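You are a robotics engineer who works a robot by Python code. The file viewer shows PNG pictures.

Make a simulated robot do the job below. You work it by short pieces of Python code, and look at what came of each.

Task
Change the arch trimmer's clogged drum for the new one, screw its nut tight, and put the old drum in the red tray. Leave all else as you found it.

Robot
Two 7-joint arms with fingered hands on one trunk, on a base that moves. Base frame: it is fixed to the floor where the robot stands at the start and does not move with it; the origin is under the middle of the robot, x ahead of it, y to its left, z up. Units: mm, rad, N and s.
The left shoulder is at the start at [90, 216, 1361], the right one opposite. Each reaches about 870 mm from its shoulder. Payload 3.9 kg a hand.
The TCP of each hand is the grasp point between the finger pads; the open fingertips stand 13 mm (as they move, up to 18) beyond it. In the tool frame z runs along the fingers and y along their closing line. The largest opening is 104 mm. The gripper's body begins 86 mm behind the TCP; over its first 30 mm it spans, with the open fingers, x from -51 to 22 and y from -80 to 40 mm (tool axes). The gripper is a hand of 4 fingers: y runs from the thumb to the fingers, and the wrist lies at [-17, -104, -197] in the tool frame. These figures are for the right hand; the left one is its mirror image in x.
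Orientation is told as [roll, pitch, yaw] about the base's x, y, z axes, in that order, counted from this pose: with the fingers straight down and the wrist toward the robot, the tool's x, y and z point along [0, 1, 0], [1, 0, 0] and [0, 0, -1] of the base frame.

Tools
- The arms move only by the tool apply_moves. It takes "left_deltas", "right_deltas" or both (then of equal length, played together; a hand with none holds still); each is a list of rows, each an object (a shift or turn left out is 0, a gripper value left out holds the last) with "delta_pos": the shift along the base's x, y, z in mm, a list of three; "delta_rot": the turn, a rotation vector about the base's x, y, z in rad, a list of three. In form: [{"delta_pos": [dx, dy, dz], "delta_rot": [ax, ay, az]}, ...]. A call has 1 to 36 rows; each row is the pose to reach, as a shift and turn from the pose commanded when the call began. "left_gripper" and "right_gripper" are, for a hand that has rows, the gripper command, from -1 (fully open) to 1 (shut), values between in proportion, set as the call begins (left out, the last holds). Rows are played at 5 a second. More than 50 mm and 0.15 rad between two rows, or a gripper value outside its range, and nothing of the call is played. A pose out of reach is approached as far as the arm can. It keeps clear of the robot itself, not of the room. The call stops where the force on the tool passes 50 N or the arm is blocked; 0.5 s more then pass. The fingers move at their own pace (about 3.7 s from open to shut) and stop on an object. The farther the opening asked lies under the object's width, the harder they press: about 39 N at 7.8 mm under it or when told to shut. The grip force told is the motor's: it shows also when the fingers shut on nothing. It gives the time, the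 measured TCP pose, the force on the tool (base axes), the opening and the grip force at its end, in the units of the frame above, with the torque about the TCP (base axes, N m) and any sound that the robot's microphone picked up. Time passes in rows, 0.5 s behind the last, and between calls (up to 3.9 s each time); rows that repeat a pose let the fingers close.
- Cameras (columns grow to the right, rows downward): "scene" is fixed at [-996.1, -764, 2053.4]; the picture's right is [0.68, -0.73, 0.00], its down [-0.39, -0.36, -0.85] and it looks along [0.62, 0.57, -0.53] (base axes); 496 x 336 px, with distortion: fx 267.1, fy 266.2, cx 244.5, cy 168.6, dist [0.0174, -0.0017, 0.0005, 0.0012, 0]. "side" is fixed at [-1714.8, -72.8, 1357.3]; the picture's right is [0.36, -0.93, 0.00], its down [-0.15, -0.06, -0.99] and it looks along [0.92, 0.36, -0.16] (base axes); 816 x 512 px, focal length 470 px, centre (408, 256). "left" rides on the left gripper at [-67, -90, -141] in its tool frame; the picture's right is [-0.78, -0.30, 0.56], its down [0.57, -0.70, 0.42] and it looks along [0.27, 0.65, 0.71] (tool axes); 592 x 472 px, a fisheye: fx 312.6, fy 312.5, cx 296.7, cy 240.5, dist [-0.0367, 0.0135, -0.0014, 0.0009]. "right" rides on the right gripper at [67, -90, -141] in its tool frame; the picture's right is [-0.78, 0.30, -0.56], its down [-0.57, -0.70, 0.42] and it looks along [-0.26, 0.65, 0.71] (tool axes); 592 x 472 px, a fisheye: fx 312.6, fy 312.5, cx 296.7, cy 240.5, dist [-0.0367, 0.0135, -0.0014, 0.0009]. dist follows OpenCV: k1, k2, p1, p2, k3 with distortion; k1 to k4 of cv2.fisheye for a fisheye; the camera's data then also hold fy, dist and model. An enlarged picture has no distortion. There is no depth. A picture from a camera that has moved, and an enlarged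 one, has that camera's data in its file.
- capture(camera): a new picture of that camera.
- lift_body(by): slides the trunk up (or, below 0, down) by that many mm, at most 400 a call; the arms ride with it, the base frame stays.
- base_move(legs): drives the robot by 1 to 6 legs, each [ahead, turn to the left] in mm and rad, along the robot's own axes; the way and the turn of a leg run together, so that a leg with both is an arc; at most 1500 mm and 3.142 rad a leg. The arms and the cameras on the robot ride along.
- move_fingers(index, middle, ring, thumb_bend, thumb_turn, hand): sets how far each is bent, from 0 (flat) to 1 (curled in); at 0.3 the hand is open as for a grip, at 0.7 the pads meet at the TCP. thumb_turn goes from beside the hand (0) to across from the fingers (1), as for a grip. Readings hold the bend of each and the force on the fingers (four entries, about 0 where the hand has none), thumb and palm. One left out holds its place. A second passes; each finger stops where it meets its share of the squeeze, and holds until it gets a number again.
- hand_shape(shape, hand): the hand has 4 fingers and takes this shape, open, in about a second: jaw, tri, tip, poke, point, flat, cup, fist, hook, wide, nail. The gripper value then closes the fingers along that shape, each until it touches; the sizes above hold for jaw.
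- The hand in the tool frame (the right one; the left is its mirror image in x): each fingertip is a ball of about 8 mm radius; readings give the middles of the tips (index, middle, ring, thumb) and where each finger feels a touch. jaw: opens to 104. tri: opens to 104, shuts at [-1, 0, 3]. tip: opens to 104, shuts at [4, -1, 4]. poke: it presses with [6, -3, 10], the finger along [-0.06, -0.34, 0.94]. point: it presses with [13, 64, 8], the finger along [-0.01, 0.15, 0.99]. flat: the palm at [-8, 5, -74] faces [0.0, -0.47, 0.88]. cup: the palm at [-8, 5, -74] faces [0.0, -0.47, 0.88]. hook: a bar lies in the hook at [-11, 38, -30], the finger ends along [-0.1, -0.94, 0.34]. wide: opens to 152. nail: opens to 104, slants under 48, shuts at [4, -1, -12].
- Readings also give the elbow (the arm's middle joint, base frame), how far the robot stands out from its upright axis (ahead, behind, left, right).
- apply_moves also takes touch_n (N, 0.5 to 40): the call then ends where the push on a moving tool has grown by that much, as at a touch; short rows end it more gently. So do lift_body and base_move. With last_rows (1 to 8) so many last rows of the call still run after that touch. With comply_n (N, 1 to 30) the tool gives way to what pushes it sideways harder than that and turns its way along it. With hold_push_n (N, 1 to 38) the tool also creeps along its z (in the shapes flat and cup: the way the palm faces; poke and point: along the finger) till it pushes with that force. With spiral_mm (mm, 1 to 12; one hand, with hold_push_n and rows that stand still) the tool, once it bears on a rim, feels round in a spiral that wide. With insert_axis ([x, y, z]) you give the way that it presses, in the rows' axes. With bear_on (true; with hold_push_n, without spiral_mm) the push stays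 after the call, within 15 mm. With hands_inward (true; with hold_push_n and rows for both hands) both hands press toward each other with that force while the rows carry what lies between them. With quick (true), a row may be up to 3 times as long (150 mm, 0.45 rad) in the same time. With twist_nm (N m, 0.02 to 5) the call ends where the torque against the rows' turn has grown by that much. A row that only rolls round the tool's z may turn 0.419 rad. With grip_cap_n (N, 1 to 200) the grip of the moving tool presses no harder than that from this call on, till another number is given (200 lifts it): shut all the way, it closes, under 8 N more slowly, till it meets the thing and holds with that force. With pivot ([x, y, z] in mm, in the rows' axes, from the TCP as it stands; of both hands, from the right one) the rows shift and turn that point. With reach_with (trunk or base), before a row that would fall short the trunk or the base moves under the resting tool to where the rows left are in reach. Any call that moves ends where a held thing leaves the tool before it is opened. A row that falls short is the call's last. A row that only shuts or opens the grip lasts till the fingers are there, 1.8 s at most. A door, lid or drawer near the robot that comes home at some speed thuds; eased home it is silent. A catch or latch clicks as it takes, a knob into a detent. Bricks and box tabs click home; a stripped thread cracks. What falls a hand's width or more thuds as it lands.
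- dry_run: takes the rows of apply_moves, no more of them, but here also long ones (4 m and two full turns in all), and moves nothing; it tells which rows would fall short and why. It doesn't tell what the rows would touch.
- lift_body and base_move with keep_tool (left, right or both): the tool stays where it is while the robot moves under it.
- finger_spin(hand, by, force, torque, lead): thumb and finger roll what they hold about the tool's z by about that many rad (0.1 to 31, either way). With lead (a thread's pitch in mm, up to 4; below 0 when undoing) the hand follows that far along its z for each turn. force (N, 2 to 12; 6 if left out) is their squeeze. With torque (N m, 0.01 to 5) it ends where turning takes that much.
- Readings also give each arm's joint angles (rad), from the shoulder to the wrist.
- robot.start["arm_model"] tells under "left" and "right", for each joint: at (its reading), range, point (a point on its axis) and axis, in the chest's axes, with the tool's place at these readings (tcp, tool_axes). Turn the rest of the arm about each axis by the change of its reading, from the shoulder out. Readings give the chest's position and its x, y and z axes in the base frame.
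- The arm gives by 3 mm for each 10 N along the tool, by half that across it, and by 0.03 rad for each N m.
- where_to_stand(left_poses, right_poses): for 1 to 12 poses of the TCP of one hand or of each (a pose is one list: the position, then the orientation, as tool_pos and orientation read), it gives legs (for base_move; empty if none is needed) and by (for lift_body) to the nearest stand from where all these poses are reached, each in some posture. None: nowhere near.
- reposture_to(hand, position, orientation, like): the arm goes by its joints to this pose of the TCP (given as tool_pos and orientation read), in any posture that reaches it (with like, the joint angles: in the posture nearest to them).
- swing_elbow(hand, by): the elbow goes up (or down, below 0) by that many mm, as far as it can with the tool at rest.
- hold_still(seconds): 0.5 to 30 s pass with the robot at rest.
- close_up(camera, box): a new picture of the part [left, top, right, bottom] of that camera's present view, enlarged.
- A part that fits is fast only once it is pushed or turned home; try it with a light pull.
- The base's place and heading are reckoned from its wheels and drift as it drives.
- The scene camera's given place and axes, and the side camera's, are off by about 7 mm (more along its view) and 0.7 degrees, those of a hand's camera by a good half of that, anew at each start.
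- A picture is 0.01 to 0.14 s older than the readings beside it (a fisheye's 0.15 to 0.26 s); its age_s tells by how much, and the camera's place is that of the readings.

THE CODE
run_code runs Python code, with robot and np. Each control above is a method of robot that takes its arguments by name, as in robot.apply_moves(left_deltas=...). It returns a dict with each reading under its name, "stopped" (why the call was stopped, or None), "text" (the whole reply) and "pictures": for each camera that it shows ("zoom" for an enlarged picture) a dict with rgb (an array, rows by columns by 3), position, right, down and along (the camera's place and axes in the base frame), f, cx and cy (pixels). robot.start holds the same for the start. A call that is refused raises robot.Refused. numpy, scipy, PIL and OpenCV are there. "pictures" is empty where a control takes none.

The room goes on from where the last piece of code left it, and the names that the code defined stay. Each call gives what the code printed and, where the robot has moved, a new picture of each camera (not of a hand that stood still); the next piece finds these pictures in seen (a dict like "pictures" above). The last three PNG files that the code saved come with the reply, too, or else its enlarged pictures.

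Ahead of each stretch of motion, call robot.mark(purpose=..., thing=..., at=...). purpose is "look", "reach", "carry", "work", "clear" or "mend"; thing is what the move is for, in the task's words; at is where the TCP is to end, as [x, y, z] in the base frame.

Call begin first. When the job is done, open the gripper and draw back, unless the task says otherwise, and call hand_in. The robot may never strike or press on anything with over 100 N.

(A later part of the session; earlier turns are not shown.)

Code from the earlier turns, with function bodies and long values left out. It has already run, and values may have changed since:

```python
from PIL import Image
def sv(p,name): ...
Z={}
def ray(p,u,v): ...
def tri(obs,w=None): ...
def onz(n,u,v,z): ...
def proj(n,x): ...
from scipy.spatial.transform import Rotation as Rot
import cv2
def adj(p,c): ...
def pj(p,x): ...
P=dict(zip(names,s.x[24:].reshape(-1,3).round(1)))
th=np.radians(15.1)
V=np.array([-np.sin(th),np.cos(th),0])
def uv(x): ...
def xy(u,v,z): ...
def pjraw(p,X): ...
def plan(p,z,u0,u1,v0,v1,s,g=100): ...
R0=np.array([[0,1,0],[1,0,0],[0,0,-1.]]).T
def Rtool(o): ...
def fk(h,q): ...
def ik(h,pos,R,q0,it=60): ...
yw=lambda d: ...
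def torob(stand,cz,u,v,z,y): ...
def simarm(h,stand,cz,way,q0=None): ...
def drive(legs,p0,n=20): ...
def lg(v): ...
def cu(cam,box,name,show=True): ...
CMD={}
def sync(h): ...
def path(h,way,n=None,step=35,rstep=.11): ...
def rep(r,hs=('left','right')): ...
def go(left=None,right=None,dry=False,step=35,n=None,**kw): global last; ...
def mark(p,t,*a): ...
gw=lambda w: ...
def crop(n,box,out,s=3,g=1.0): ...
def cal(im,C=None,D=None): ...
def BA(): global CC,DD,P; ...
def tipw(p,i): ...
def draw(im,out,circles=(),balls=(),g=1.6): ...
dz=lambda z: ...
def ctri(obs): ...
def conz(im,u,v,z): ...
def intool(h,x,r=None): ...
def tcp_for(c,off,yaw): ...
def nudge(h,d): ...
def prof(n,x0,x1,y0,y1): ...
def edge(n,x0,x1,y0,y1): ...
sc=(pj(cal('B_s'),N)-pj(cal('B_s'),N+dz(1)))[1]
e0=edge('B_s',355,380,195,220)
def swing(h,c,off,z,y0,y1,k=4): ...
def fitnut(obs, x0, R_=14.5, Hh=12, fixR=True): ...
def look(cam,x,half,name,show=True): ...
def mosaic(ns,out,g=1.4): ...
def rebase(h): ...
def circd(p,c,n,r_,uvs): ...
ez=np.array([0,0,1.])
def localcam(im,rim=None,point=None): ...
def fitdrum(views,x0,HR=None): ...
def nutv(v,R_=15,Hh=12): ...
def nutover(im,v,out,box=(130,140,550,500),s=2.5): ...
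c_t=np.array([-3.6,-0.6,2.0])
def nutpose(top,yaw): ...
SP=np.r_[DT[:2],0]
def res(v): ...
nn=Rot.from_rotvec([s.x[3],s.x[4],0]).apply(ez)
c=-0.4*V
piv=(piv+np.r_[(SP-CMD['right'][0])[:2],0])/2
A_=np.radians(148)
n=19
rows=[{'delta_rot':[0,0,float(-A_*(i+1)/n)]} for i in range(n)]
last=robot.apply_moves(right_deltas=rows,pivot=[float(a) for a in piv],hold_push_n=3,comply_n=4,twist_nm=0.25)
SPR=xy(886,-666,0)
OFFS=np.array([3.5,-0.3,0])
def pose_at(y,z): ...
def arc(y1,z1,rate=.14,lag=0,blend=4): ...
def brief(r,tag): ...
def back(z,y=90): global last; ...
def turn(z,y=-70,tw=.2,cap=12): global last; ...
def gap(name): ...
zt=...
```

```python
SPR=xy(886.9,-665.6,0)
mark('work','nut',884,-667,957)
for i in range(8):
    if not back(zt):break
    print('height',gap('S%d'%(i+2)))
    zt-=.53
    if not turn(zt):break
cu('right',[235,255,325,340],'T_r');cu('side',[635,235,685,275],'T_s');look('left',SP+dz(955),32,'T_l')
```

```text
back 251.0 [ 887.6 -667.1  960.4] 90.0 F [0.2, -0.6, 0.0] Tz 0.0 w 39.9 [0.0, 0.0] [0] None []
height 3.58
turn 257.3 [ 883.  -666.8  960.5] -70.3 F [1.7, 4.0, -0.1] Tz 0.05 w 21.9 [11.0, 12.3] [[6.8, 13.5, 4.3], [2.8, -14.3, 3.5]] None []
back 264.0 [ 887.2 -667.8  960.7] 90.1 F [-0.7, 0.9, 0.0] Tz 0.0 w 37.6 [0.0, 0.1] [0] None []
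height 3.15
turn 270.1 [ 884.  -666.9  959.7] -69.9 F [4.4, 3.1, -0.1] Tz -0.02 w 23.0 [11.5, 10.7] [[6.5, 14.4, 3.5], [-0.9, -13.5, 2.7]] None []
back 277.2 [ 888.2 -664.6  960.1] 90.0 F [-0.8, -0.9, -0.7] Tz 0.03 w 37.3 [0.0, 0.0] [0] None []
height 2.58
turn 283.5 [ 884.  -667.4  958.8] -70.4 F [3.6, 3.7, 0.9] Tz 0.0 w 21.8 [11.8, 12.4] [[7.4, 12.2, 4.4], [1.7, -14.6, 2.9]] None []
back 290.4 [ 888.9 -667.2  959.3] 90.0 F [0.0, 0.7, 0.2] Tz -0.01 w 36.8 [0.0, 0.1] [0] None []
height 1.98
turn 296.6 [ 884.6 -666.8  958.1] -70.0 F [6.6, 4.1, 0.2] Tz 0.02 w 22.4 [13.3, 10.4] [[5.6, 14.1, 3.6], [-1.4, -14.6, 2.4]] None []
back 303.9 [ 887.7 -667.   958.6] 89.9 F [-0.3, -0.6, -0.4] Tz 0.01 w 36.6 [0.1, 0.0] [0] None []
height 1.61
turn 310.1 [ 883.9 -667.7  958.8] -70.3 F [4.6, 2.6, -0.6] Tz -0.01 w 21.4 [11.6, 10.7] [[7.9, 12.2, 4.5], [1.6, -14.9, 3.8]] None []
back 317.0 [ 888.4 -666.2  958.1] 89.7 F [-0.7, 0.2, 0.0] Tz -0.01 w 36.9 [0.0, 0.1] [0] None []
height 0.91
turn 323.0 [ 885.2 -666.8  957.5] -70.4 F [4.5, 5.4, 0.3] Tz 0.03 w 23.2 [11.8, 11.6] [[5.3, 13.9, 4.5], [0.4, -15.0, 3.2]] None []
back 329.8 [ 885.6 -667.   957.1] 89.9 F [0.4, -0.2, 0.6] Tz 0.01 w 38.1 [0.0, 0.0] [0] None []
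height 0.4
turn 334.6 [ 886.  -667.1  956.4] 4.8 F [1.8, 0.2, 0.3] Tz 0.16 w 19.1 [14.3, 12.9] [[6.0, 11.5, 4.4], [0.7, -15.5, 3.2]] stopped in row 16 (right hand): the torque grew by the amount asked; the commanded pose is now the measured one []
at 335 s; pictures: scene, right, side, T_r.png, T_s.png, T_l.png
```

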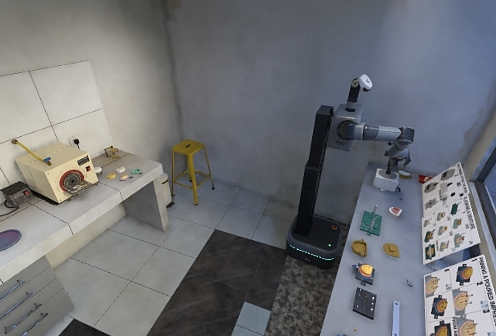

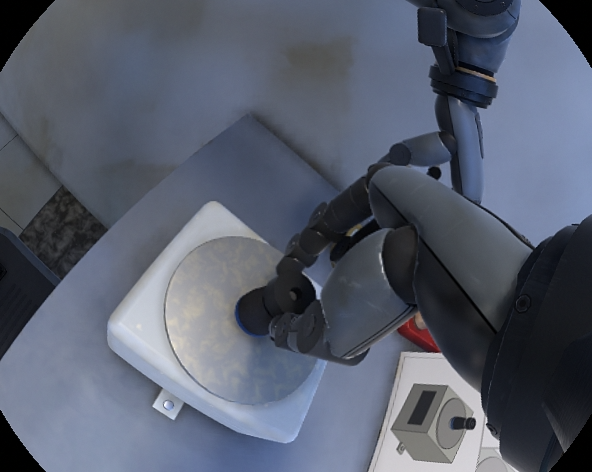

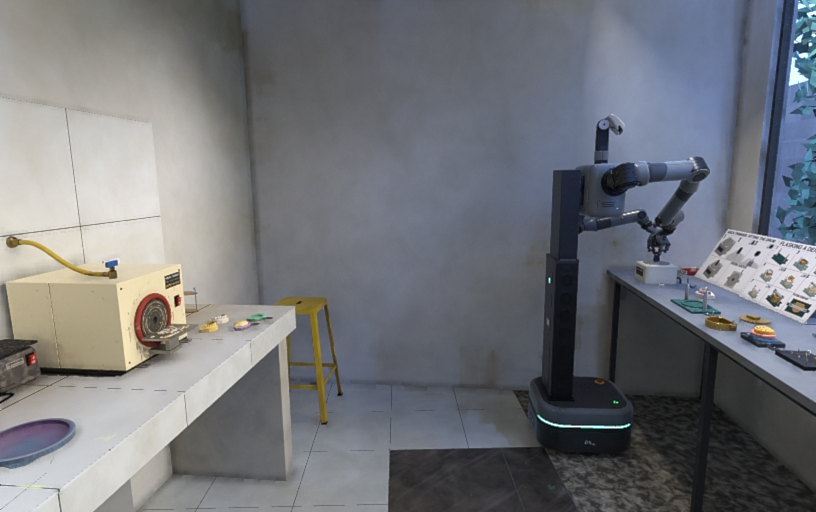

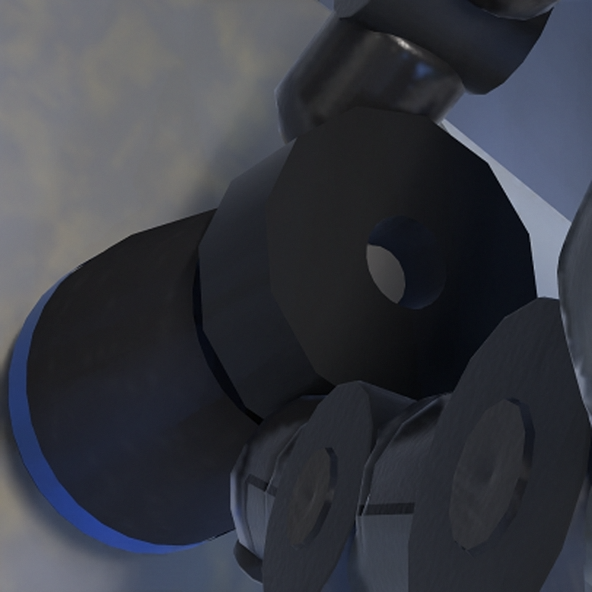

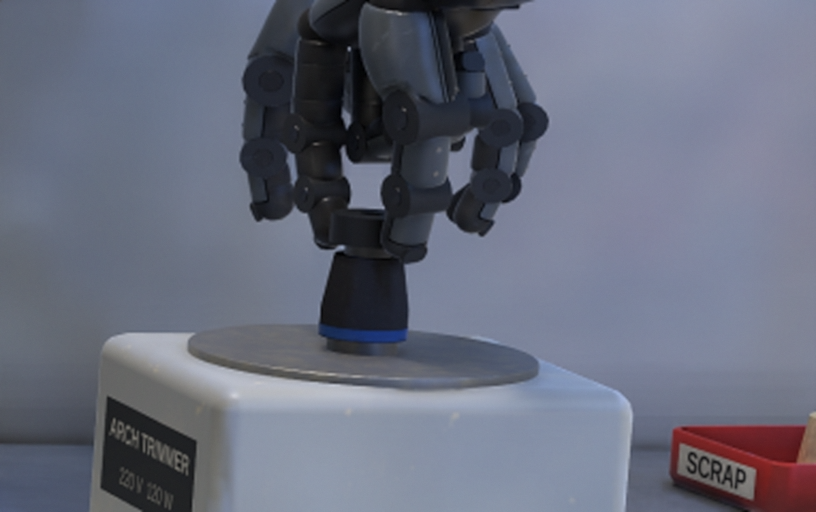

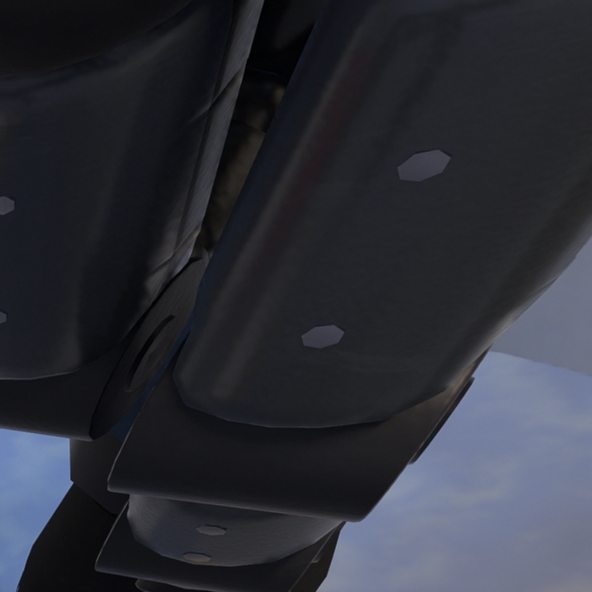

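```python
print(uv(last['right_elbow']),last['right_joint angles'])
fitnut([('T_r',0,0,529,231),('T_r',0,1,490,164),('T_r',0,2,434,120),('T_r',0,3,369,106),('T_r',0,5,268,180),('T_r',1,5,232,179),('T_r',1,6,199,243),('T_r',1,7,202,326),('T_r',2,0,406,263)][:4]+[('T_r',2,0,406,263)],P['nut'],R_=15)
mark('work','nut',*uv(CMD['right'][0]))
p0,r0=CMD['right'];piv=np.r_[(SPR-p0)[:2],0]
rows=[{'delta_pos':[0,0,0]}]*3+[{'delta_rot':[0,0,-.045*(i+1)]} for i in range(20)]
last=robot.apply_moves(right_deltas=rows,pivot=[float(a) for a in piv],right_gripper=1,grip_cap_n=35,twist_nm=0.35);brief(last,'tight');sync('right');rep(last,['right'])
cu('right',[235,255,325,340],'U_r',False);cu('side',[635,235,685,275],'U_s');look('left',SP+dz(955),32,'U_l',False)
mosaic(['T_r','U_r'],'o1.png',2.4);mosaic(['U_l'],'o2.png',2)
```

```text
[ 517.6 -649.5 1376.8] [1.702, 0.396, -2.032, 1.799, 1.288, -0.173, 0.335]
[ 888.1 -668.4  952.7] axis(u,v) deg [-5.9 -3.3] ang 3.055730946065758 15.0 [-1.7  2.5  1.8 -1.1  0.2 -2.8 -1.5  2.1  1.2 -0.9  0.1 -0.  -2.2]
tight 339.1 [ 884.3 -667.3  956.9] -21.0 F [-0.3, -0.6, 0.7] Tz 0.51 w 15.4 [39.6, 40.0] [[7.1, 12.9, 3.6], [1.6, -13.0, 2.0]] stopped in row 15 (right hand): the torque grew by the amount asked; the commanded pose is now the measured one []
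t 339.1 stopped: stopped in row 15 (right hand): the torque grew by the amount asked; the commanded pose is now the measured one
right [ 884.3 -667.3  956.9] [0.006, -0.001] -21.0 F [-0.3, -0.6, 0.7] T [0.03, 0.0, 0.51] w 15.4 gf 35.0 [39.6, 0.0, 0.0, 0.0, 40.0, 0.0] 
   tips [[8.0, 16.5, 4.2], [-10.2, -1.3, -57.3], [-30.3, -5.5, -63.8], [-1.6, -19.3, 2.2]] elbow [ 452.4 -636.5 1274.5] q [1.292, 0.506, -1.745, 1.885, 0.625, -0.658, 0.946]
{'right_touch': [[7.1, 12.9, 3.6], None, None, [1.6, -13.0, 2.0]], "right joints allow a turn about the tool's z of": [1.571, -0.349], 'stopped in row 15 (right hand)': 'the torque grew by the amount asked; the commanded pose is now the measured one'} [751.3, -65.0, 1331.8]
at 339 s; pictures: scene, right, side, U_s.png, o1.png, o2.png
```

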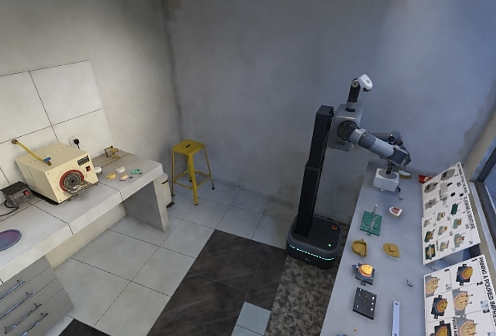

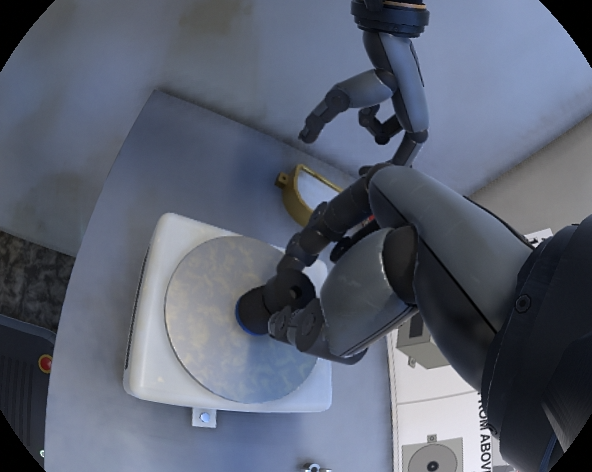

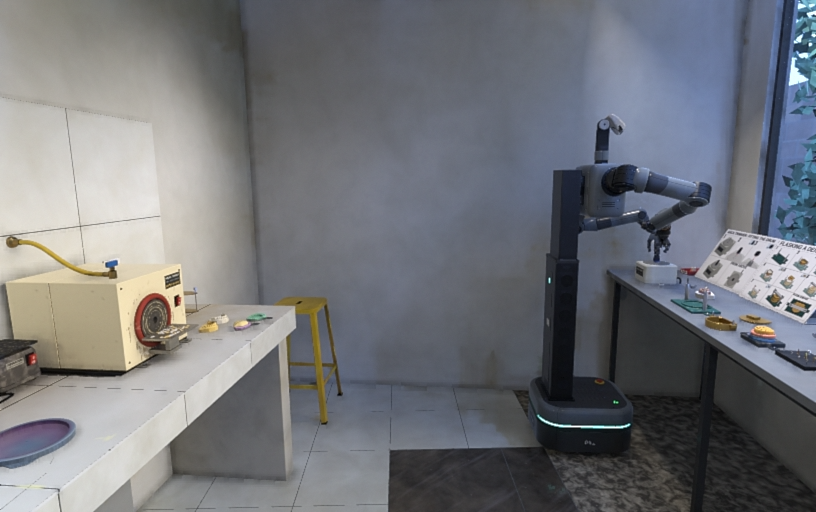

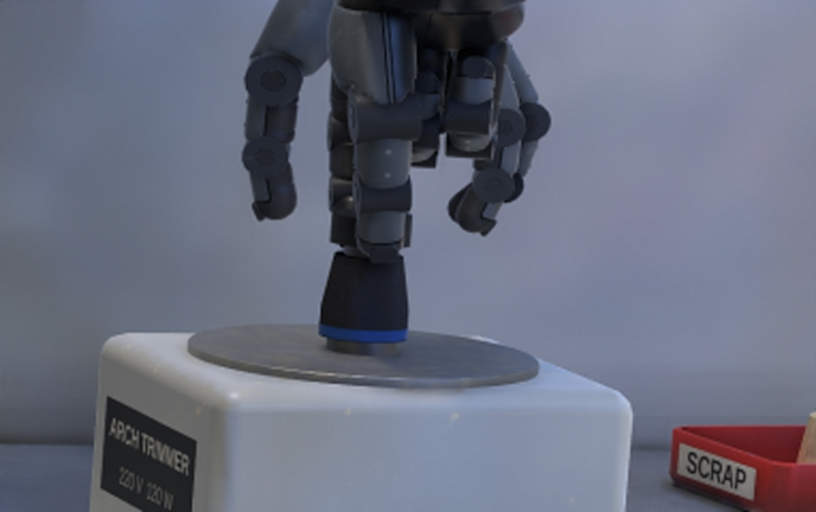

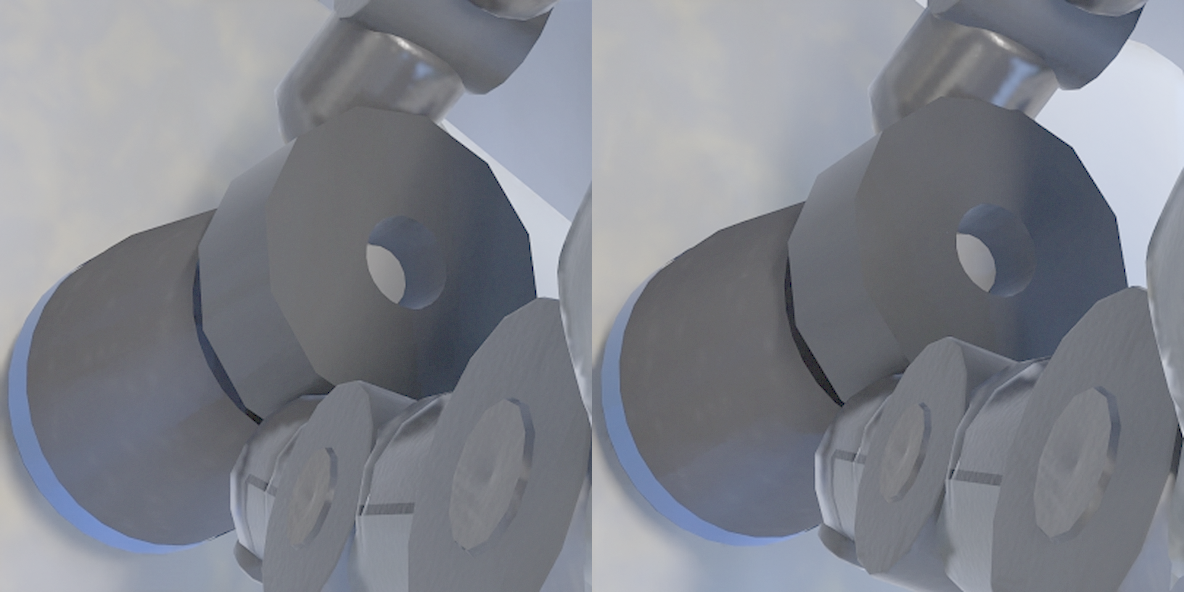

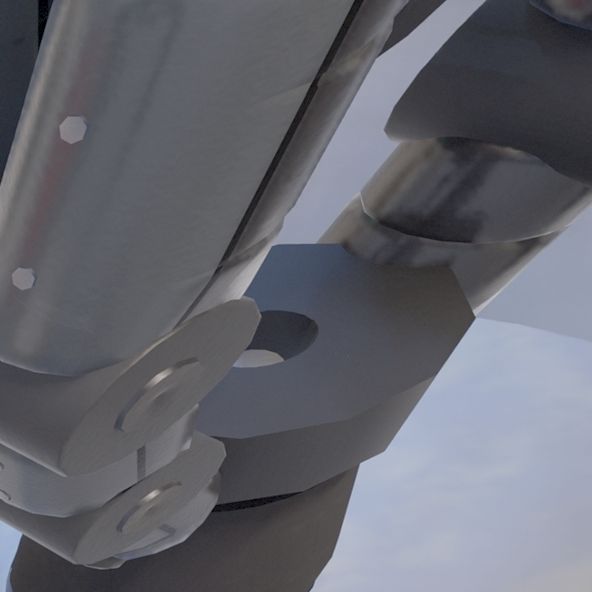

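```python
for cols in[(358,372),(362,385),(375,395)]:
    eo=edge('B_s',*cols,195,220);hs=[(eo-edge('S%d'%i,*cols,int(186+1.3*i),int(206+1.3*i)))/sc for i in range(9)]
    print(cols,round(eo,2),np.round(hs,2),np.polyfit(np.arange(9)-8,hs,1).round(3),round(np.mean(hs+.555*(np.arange(9)-8)),3))
cu('right',[280,278,312,310],'U_r2',False)
def cr_(n,c,h,s):
    a=Z[n]['rgb'][c[1]-h:c[1]+h,c[0]-h:c[0]+h];a=(255*(a/255.)**(1/2.2)).astype('u1');return cv2.resize(a,(480,480),interpolation=cv2.INTER_CUBIC)
print([Z[n]['f'] for n in('C_r','B_r1','U_r','U_r2','B_l1')])
Image.fromarray(np.hstack([cr_('C_r',(353,309),45,0),cr_('U_r',(403,251),62,0),cr_('B_l1',(244,248),55,0)])).save('o1.png');mosaic(['U_r2'],'o2.png',2.2)
```

```text
(358, 372) 208.53 [4.76 4.24 3.58 3.15 2.57 1.95 1.51 0.83 0.35] [-0.554  0.332] 0.328
(362, 385) 208.62 [4.55 4.1  3.45 2.89 2.46 1.76 1.25 0.74 0.08] [-0.558  0.133] 0.146
(375, 395) 209.1 [4.51 3.91 3.41 2.81 2.23 1.74 1.11 0.57 0.05] [-0.559  0.023] 0.039
[1449.7, 1246.5, 1957.2, 2208.4, 1368.9]
at 339 s; pictures: o1.png, o2.png
```

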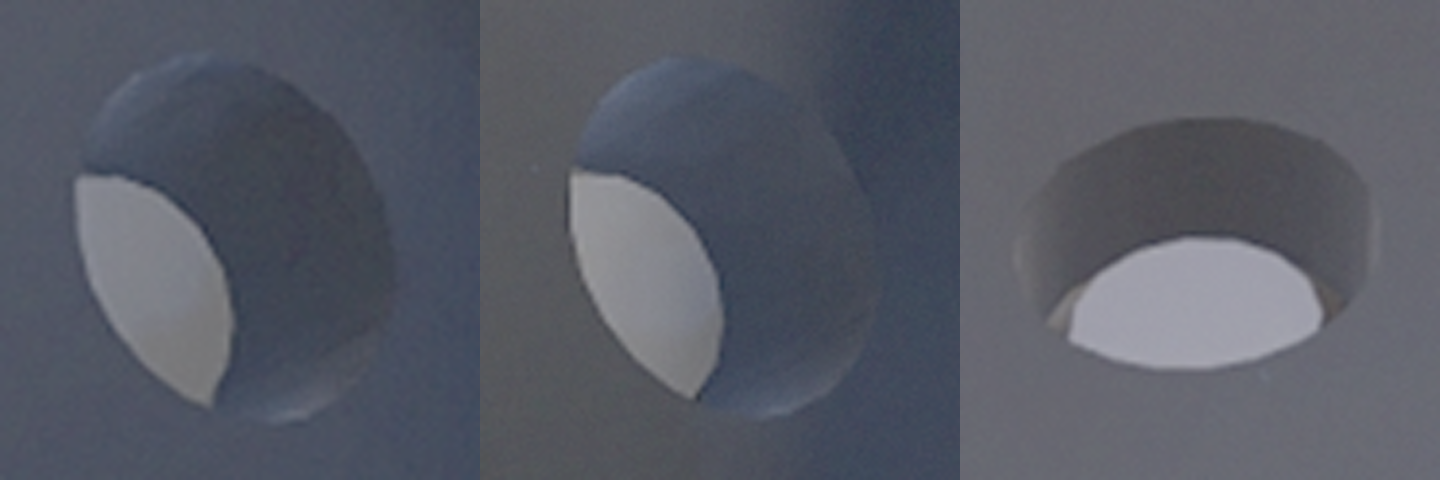

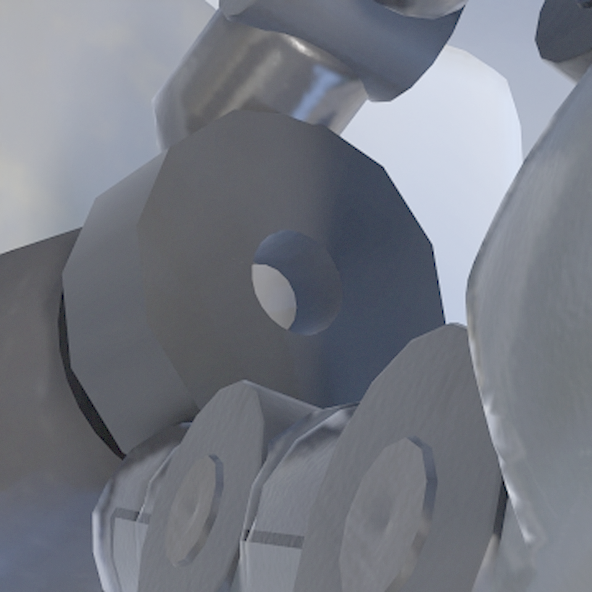

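```python
from scipy.ndimage import label
from scipy.optimize import brentq
def depth(n,seed,rh=4.25,rt=3.2):
    p=cal(n);g=Z[n]['rgb'].astype(float).mean(2);h=60;s=4
    a=cv2.resize(g[seed[1]-h:seed[1]+h,seed[0]-h:seed[0]+h],None,fx=s,fy=s,interpolation=cv2.INTER_LINEAR)
    hi=np.median(a[h*s-12:h*s+12,h*s-12:h*s+12]);lo=np.median(a);L_,_=label(a>(hi+lo)/2);m=L_==L_[h*s,h*s]
    yy,xx=np.nonzero(m);u=xx.mean()/s+seed[0]-h;v=yy.mean()/s+seed[1]-h
    def bp(u,v):
        o,d=ray(p,u,v);return o+d*(959.3-o[2])/d[2]
    A=m.sum()/s/s*np.linalg.norm(np.cross(bp(u+1,v)-bp(u,v),bp(u,v+1)-bp(u,v)))
    d=np.r_[SP[:2],953.8]-p['position'];tn=np.hypot(d[0],d[1])/-d[2];o,d2=ray(p,u,v)
    r=rt*.965
    def lens(x):return r*r*np.arccos((x*x+r*r-rh*rh)/(2*x*r))+rh*rh*np.arccos((x*x+rh*rh-r*r)/(2*x*rh))-.5*np.sqrt((-x+r+rh)*(x+r-rh)*(x-r+rh)*(x+r+rh))
    x=brentq(lambda x:lens(x)-A,rh-r+1e-3,rh+r-1e-3);t2=np.hypot(d2[0],d2[1])/-d2[2]
    print(n,round(A,2),round(t2,3),round(x/t2,3))
for n,sd in[('B_r1',(204,288)),('C_r',(336,317)),('T_r',(385,272)),('U_r',(383,262)),('U_r2',(273,295)),('D_r',(366,334))]:
    try:depth(n,sd)
    except Exception as e:print(n,e)
```

```text
B_r1 17.23 0.683 5.088
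C_r 14.37 0.772 5.12
T_r 14.44 0.785 5.022
U_r 14.33 0.789 5.019
U_r2 14.19 0.789 5.05
D_r 8.29 0.802 6.287
at 339 s; pictures: none, as the robot has not moved
```

```python
p0,r0=CMD['right'];piv=np.r_[(SPR-p0)[:2],0]
rows=[{'delta_rot':[0,0,-.035*(i+1)]} for i in range(11)]
last=robot.apply_moves(right_deltas=rows,pivot=[float(a) for a in piv],twist_nm=0.19);sync('right');rep(last,['right'])
cu('right',[235,255,325,340],'V_r',False);look('left',SP+dz(955),32,'V_l',False)
mosaic(['U_r','V_r'],'o1.png',2.4);mosaic(['U_l','V_l'],'o2.png',2)
```

```text
t 341.8 stopped: stopped in row 6 (right hand): the torque grew by the amount asked; the commanded pose is now the measured one
right [ 884.1 -666.7  956.9] [0.008, 0.001] -30.4 F [-0.6, -0.5, -0.4] T [0.05, -0.04, 0.58] w 15.0 gf 34.9 [40.1, 0.0, 0.0, 0.0, 41.1, 0.0] 
   tips [[8.0, 16.5, 4.2], [-10.2, -1.3, -57.3], [-30.3, -5.5, -63.8], [-2.4, -17.3, 1.9]] elbow [ 450.8 -627.3 1252.6] q [1.22, 0.49, -1.7, 1.901, 0.518, -0.806, 1.101]
{'right_touch': [[7.2, 13.1, 3.6], None, None, [0.1, -13.7, 2.8]], "right joints allow a turn about the tool's z of": [1.396, -0.524], 'stopped in row 6 (right hand)': 'the torque grew by the amount asked; the commanded pose is now the measured one'} [751.3, -64.9, 1331.8]
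at 342 s; pictures: scene, right, side, o1.png, o2.png
```

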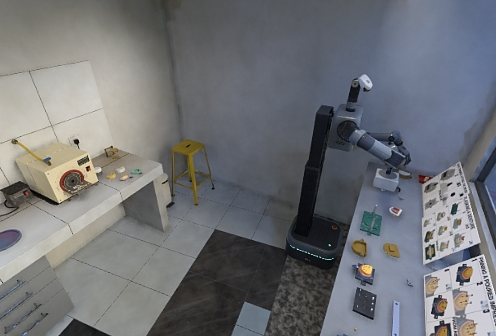

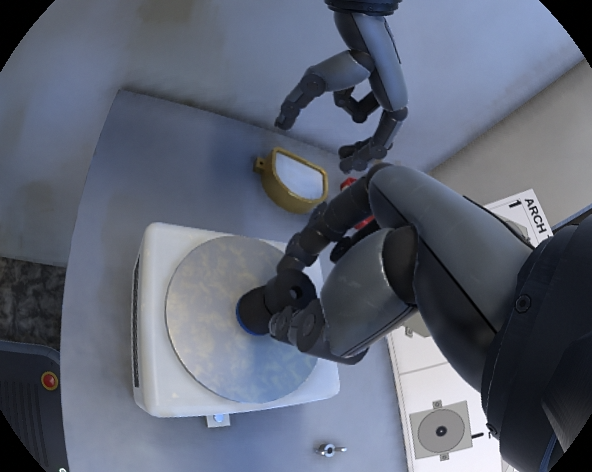

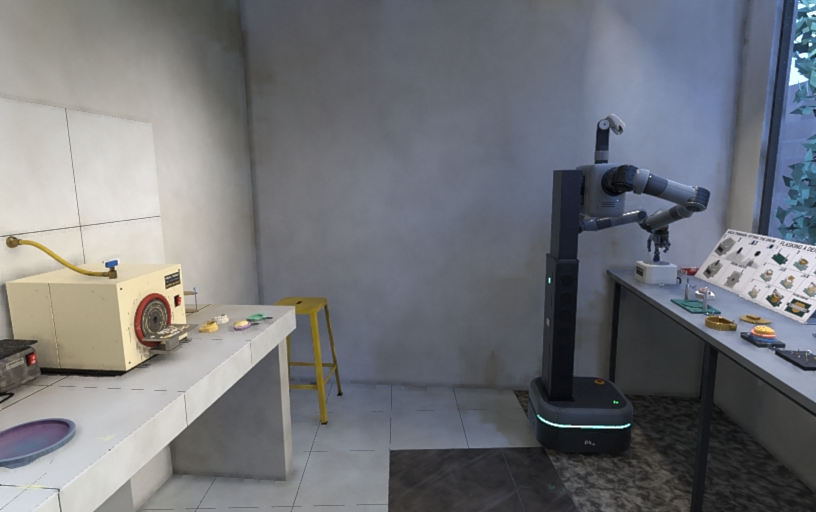

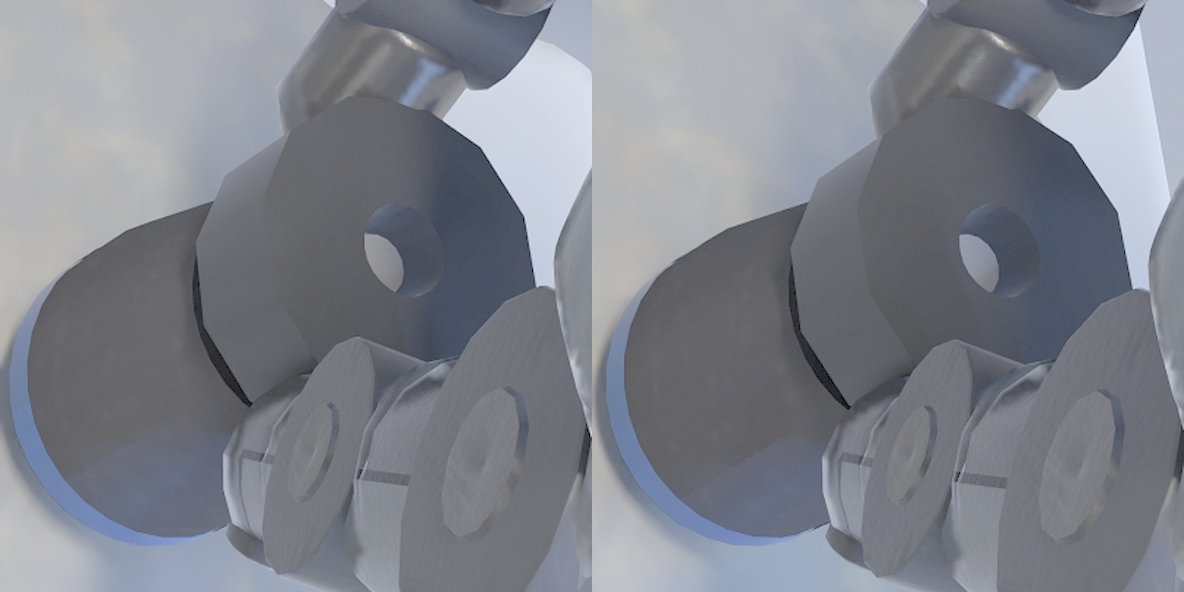

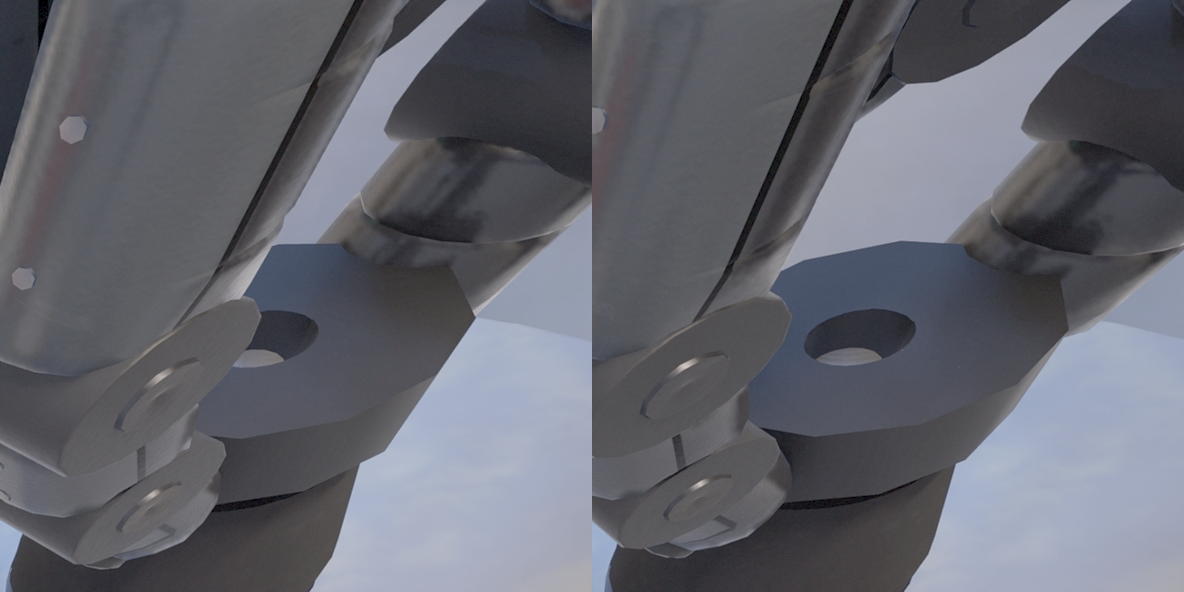

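```python
mark('clear','nut',770,-660,1040)
last=robot.apply_moves(right_deltas=[{'delta_pos':[0,0,0]}]*4,right_gripper=gw(60));brief(last,'open')
assert last['right_finger forces'][0]<1 and last['right_finger forces'][4]<1
p=uv(CMD['right'][0])
go(right=[(p[0],p[1],990,CMD['right'][1]),(770,-660,1040,-35)],step=22,right_gripper=-1);rep(last,['left'])
cu('side',[625,232,715,297],'W_s');look('right',SP+dz(935),50,'W_r');cu('scene',[360,150,470,230],'W_c');print(gap('W_s2'))
```

```text
open 343.9 [ 884.2 -666.9  956.7] -31.4 F [-0.5, 0.3, 0.1] Tz 0.01 w 60.1 [0.0, 0.0] [0] None []
t 346.3 stopped: None
right [ 771.7 -659.9 1039.7] [0.002, -0.001] -35.9 F [-0.1, -1.0, 0.0] T [-0.04, -0.01, 0.0] w 94.4 gf 0.0 [0.0, 0.0, 0.0, 0.0, 0.0, 0.0] 
   tips [[11.6, 55.7, 4.3], [-11.1, -4.3, -46.2], [-30.3, -6.6, -53.0], [0.1, -59.4, 0.3]] elbow [ 334.9 -600.6 1318.1] q [1.262, 0.953, -1.644, 2.356, 0.562, -0.887, 1.121]
{"right joints allow a turn about the tool's z of": [1.92, -0.698]} [751.5, -64.9, 1332.3]
t 346.3 stopped: None
left [1050.7 -733.4  942.5] [-0.005, 0.007] -104.9 F [0.2, -0.5, -0.1] T [0.02, 0.0, 0.0] w 59.4 gf 0.1 [0.1, 0.0, 0.0, 0.1, 0.0, 0.0] 
   tips [[-9.6, 37.9, 4.0], [11.4, 37.3, 4.3], [29.8, -7.0, -54.5], [0.7, -38.6, 3.5]] elbow [1077.9 -294.6 1081.3] q [-0.161, 0.543, -0.031, 2.061, 0.604, -1.185, -0.073]
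{"right joints allow a turn about the tool's z of": [1.92, -0.698]} [751.5, -64.9, 1332.3]
0.19
at 348 s; pictures: scene, right, side, W_s.png, W_r.png, W_c.png
```

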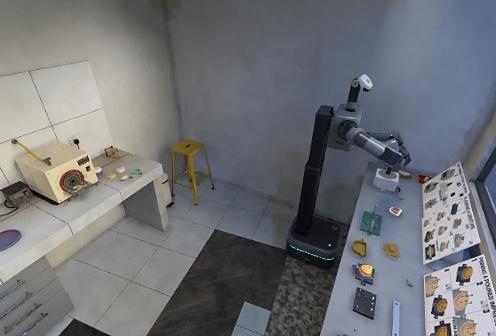

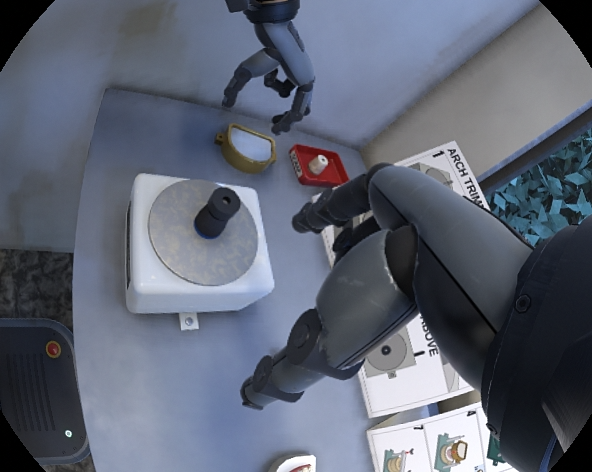

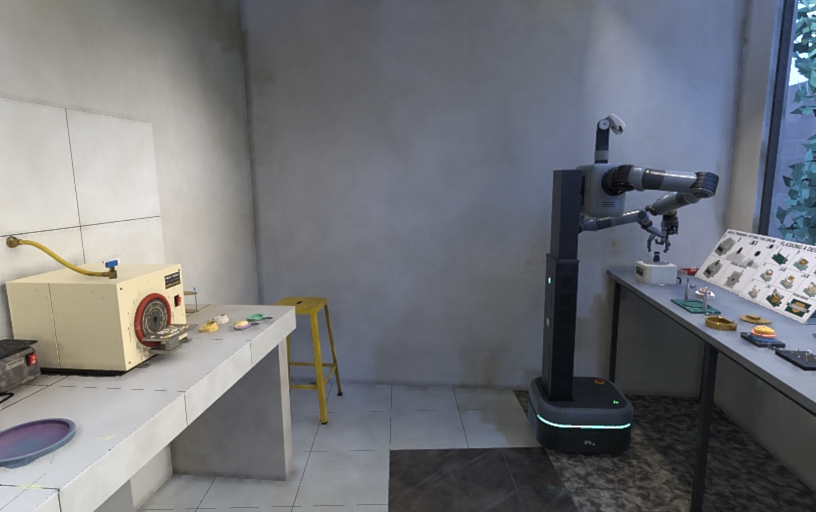

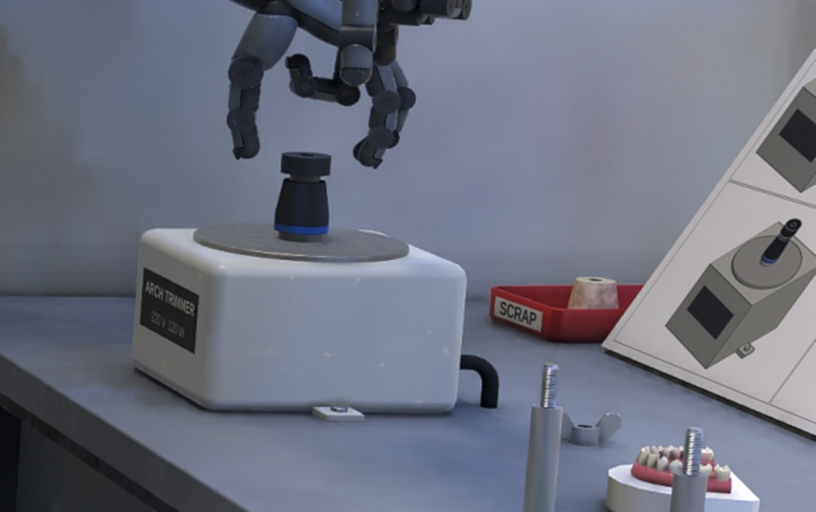

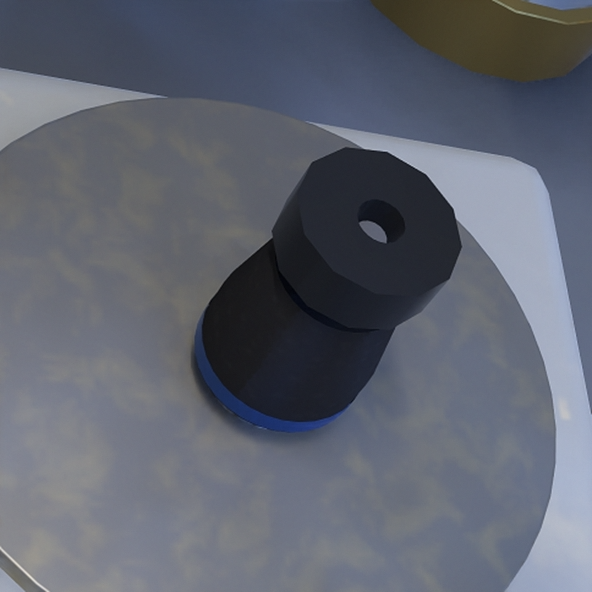

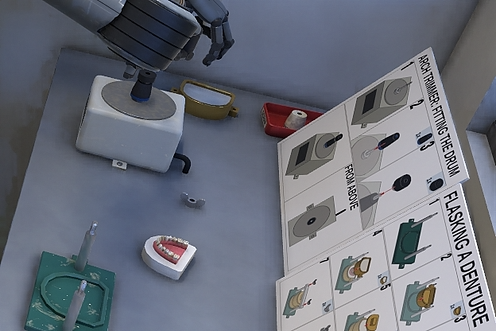

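```python
look('left',SP+dz(955),32,'W_l',False);mosaic(['V_l','W_l'],'o2.png',2)
a=np.hstack([Z[n]['rgb'][195:365,300:440] for n in('B_s','W_s2')]);a=(255*(a/255.)**(1/1.6)).astype('u1');Image.fromarray(cv2.resize(a,None,fx=4,fy=4,interpolation=cv2.INTER_CUBIC)).save('o1.png')
depth('W_r',(373,231))
```

```text
W_r 12.72 0.84 5.042
at 350 s; pictures: o2.png, o1.png
```

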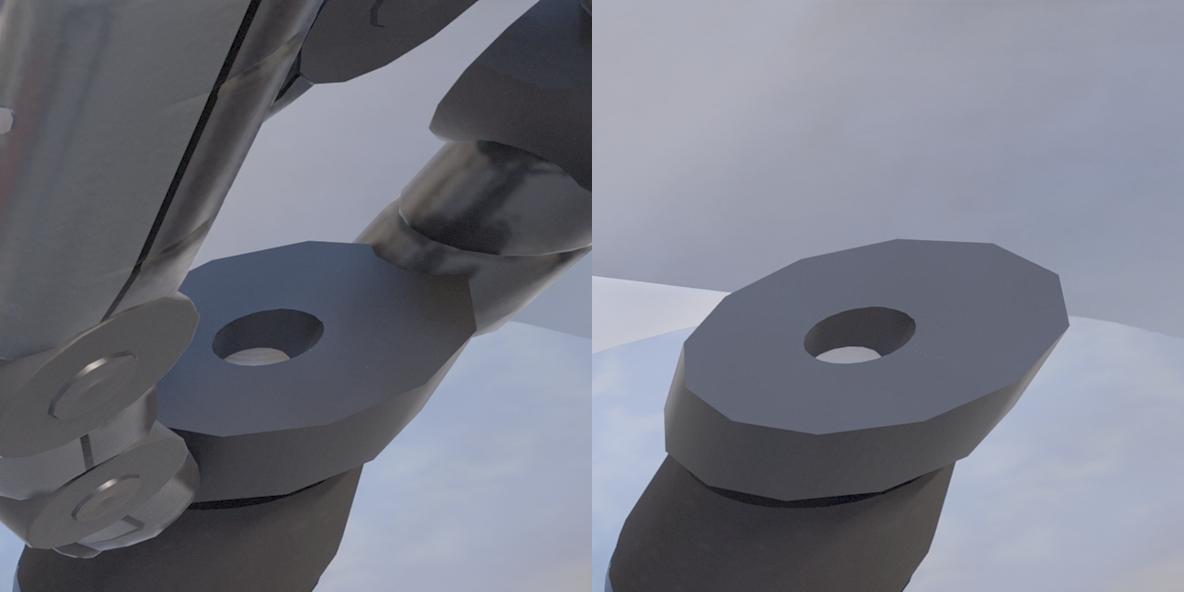

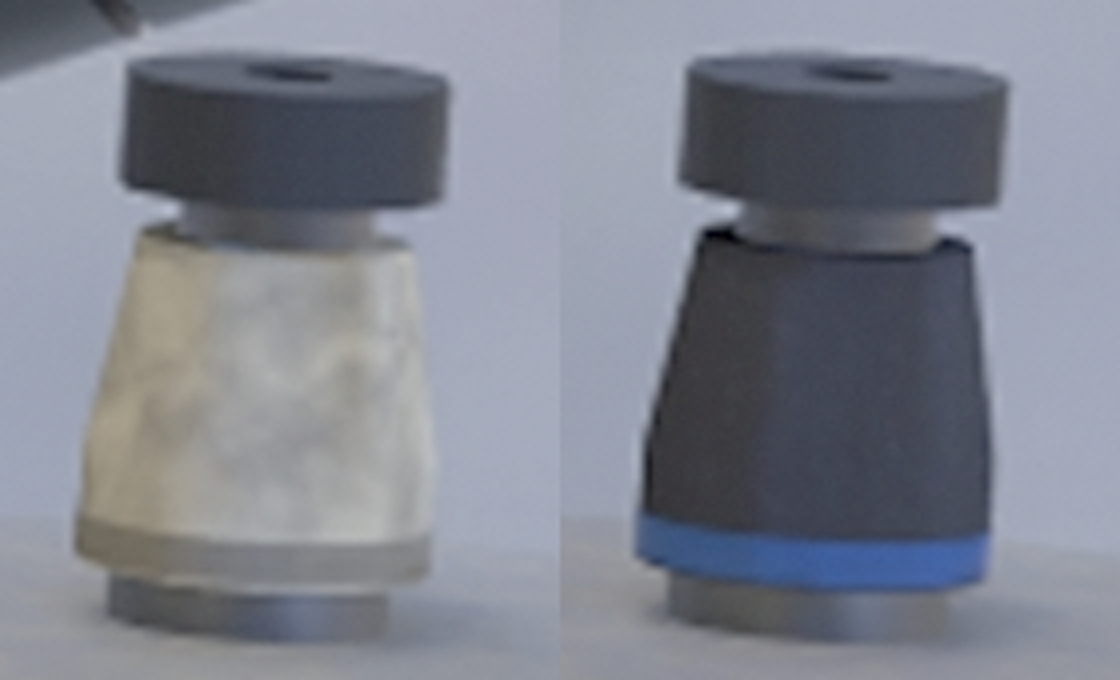

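Request:
hand_in()

```text
Handed in.
```

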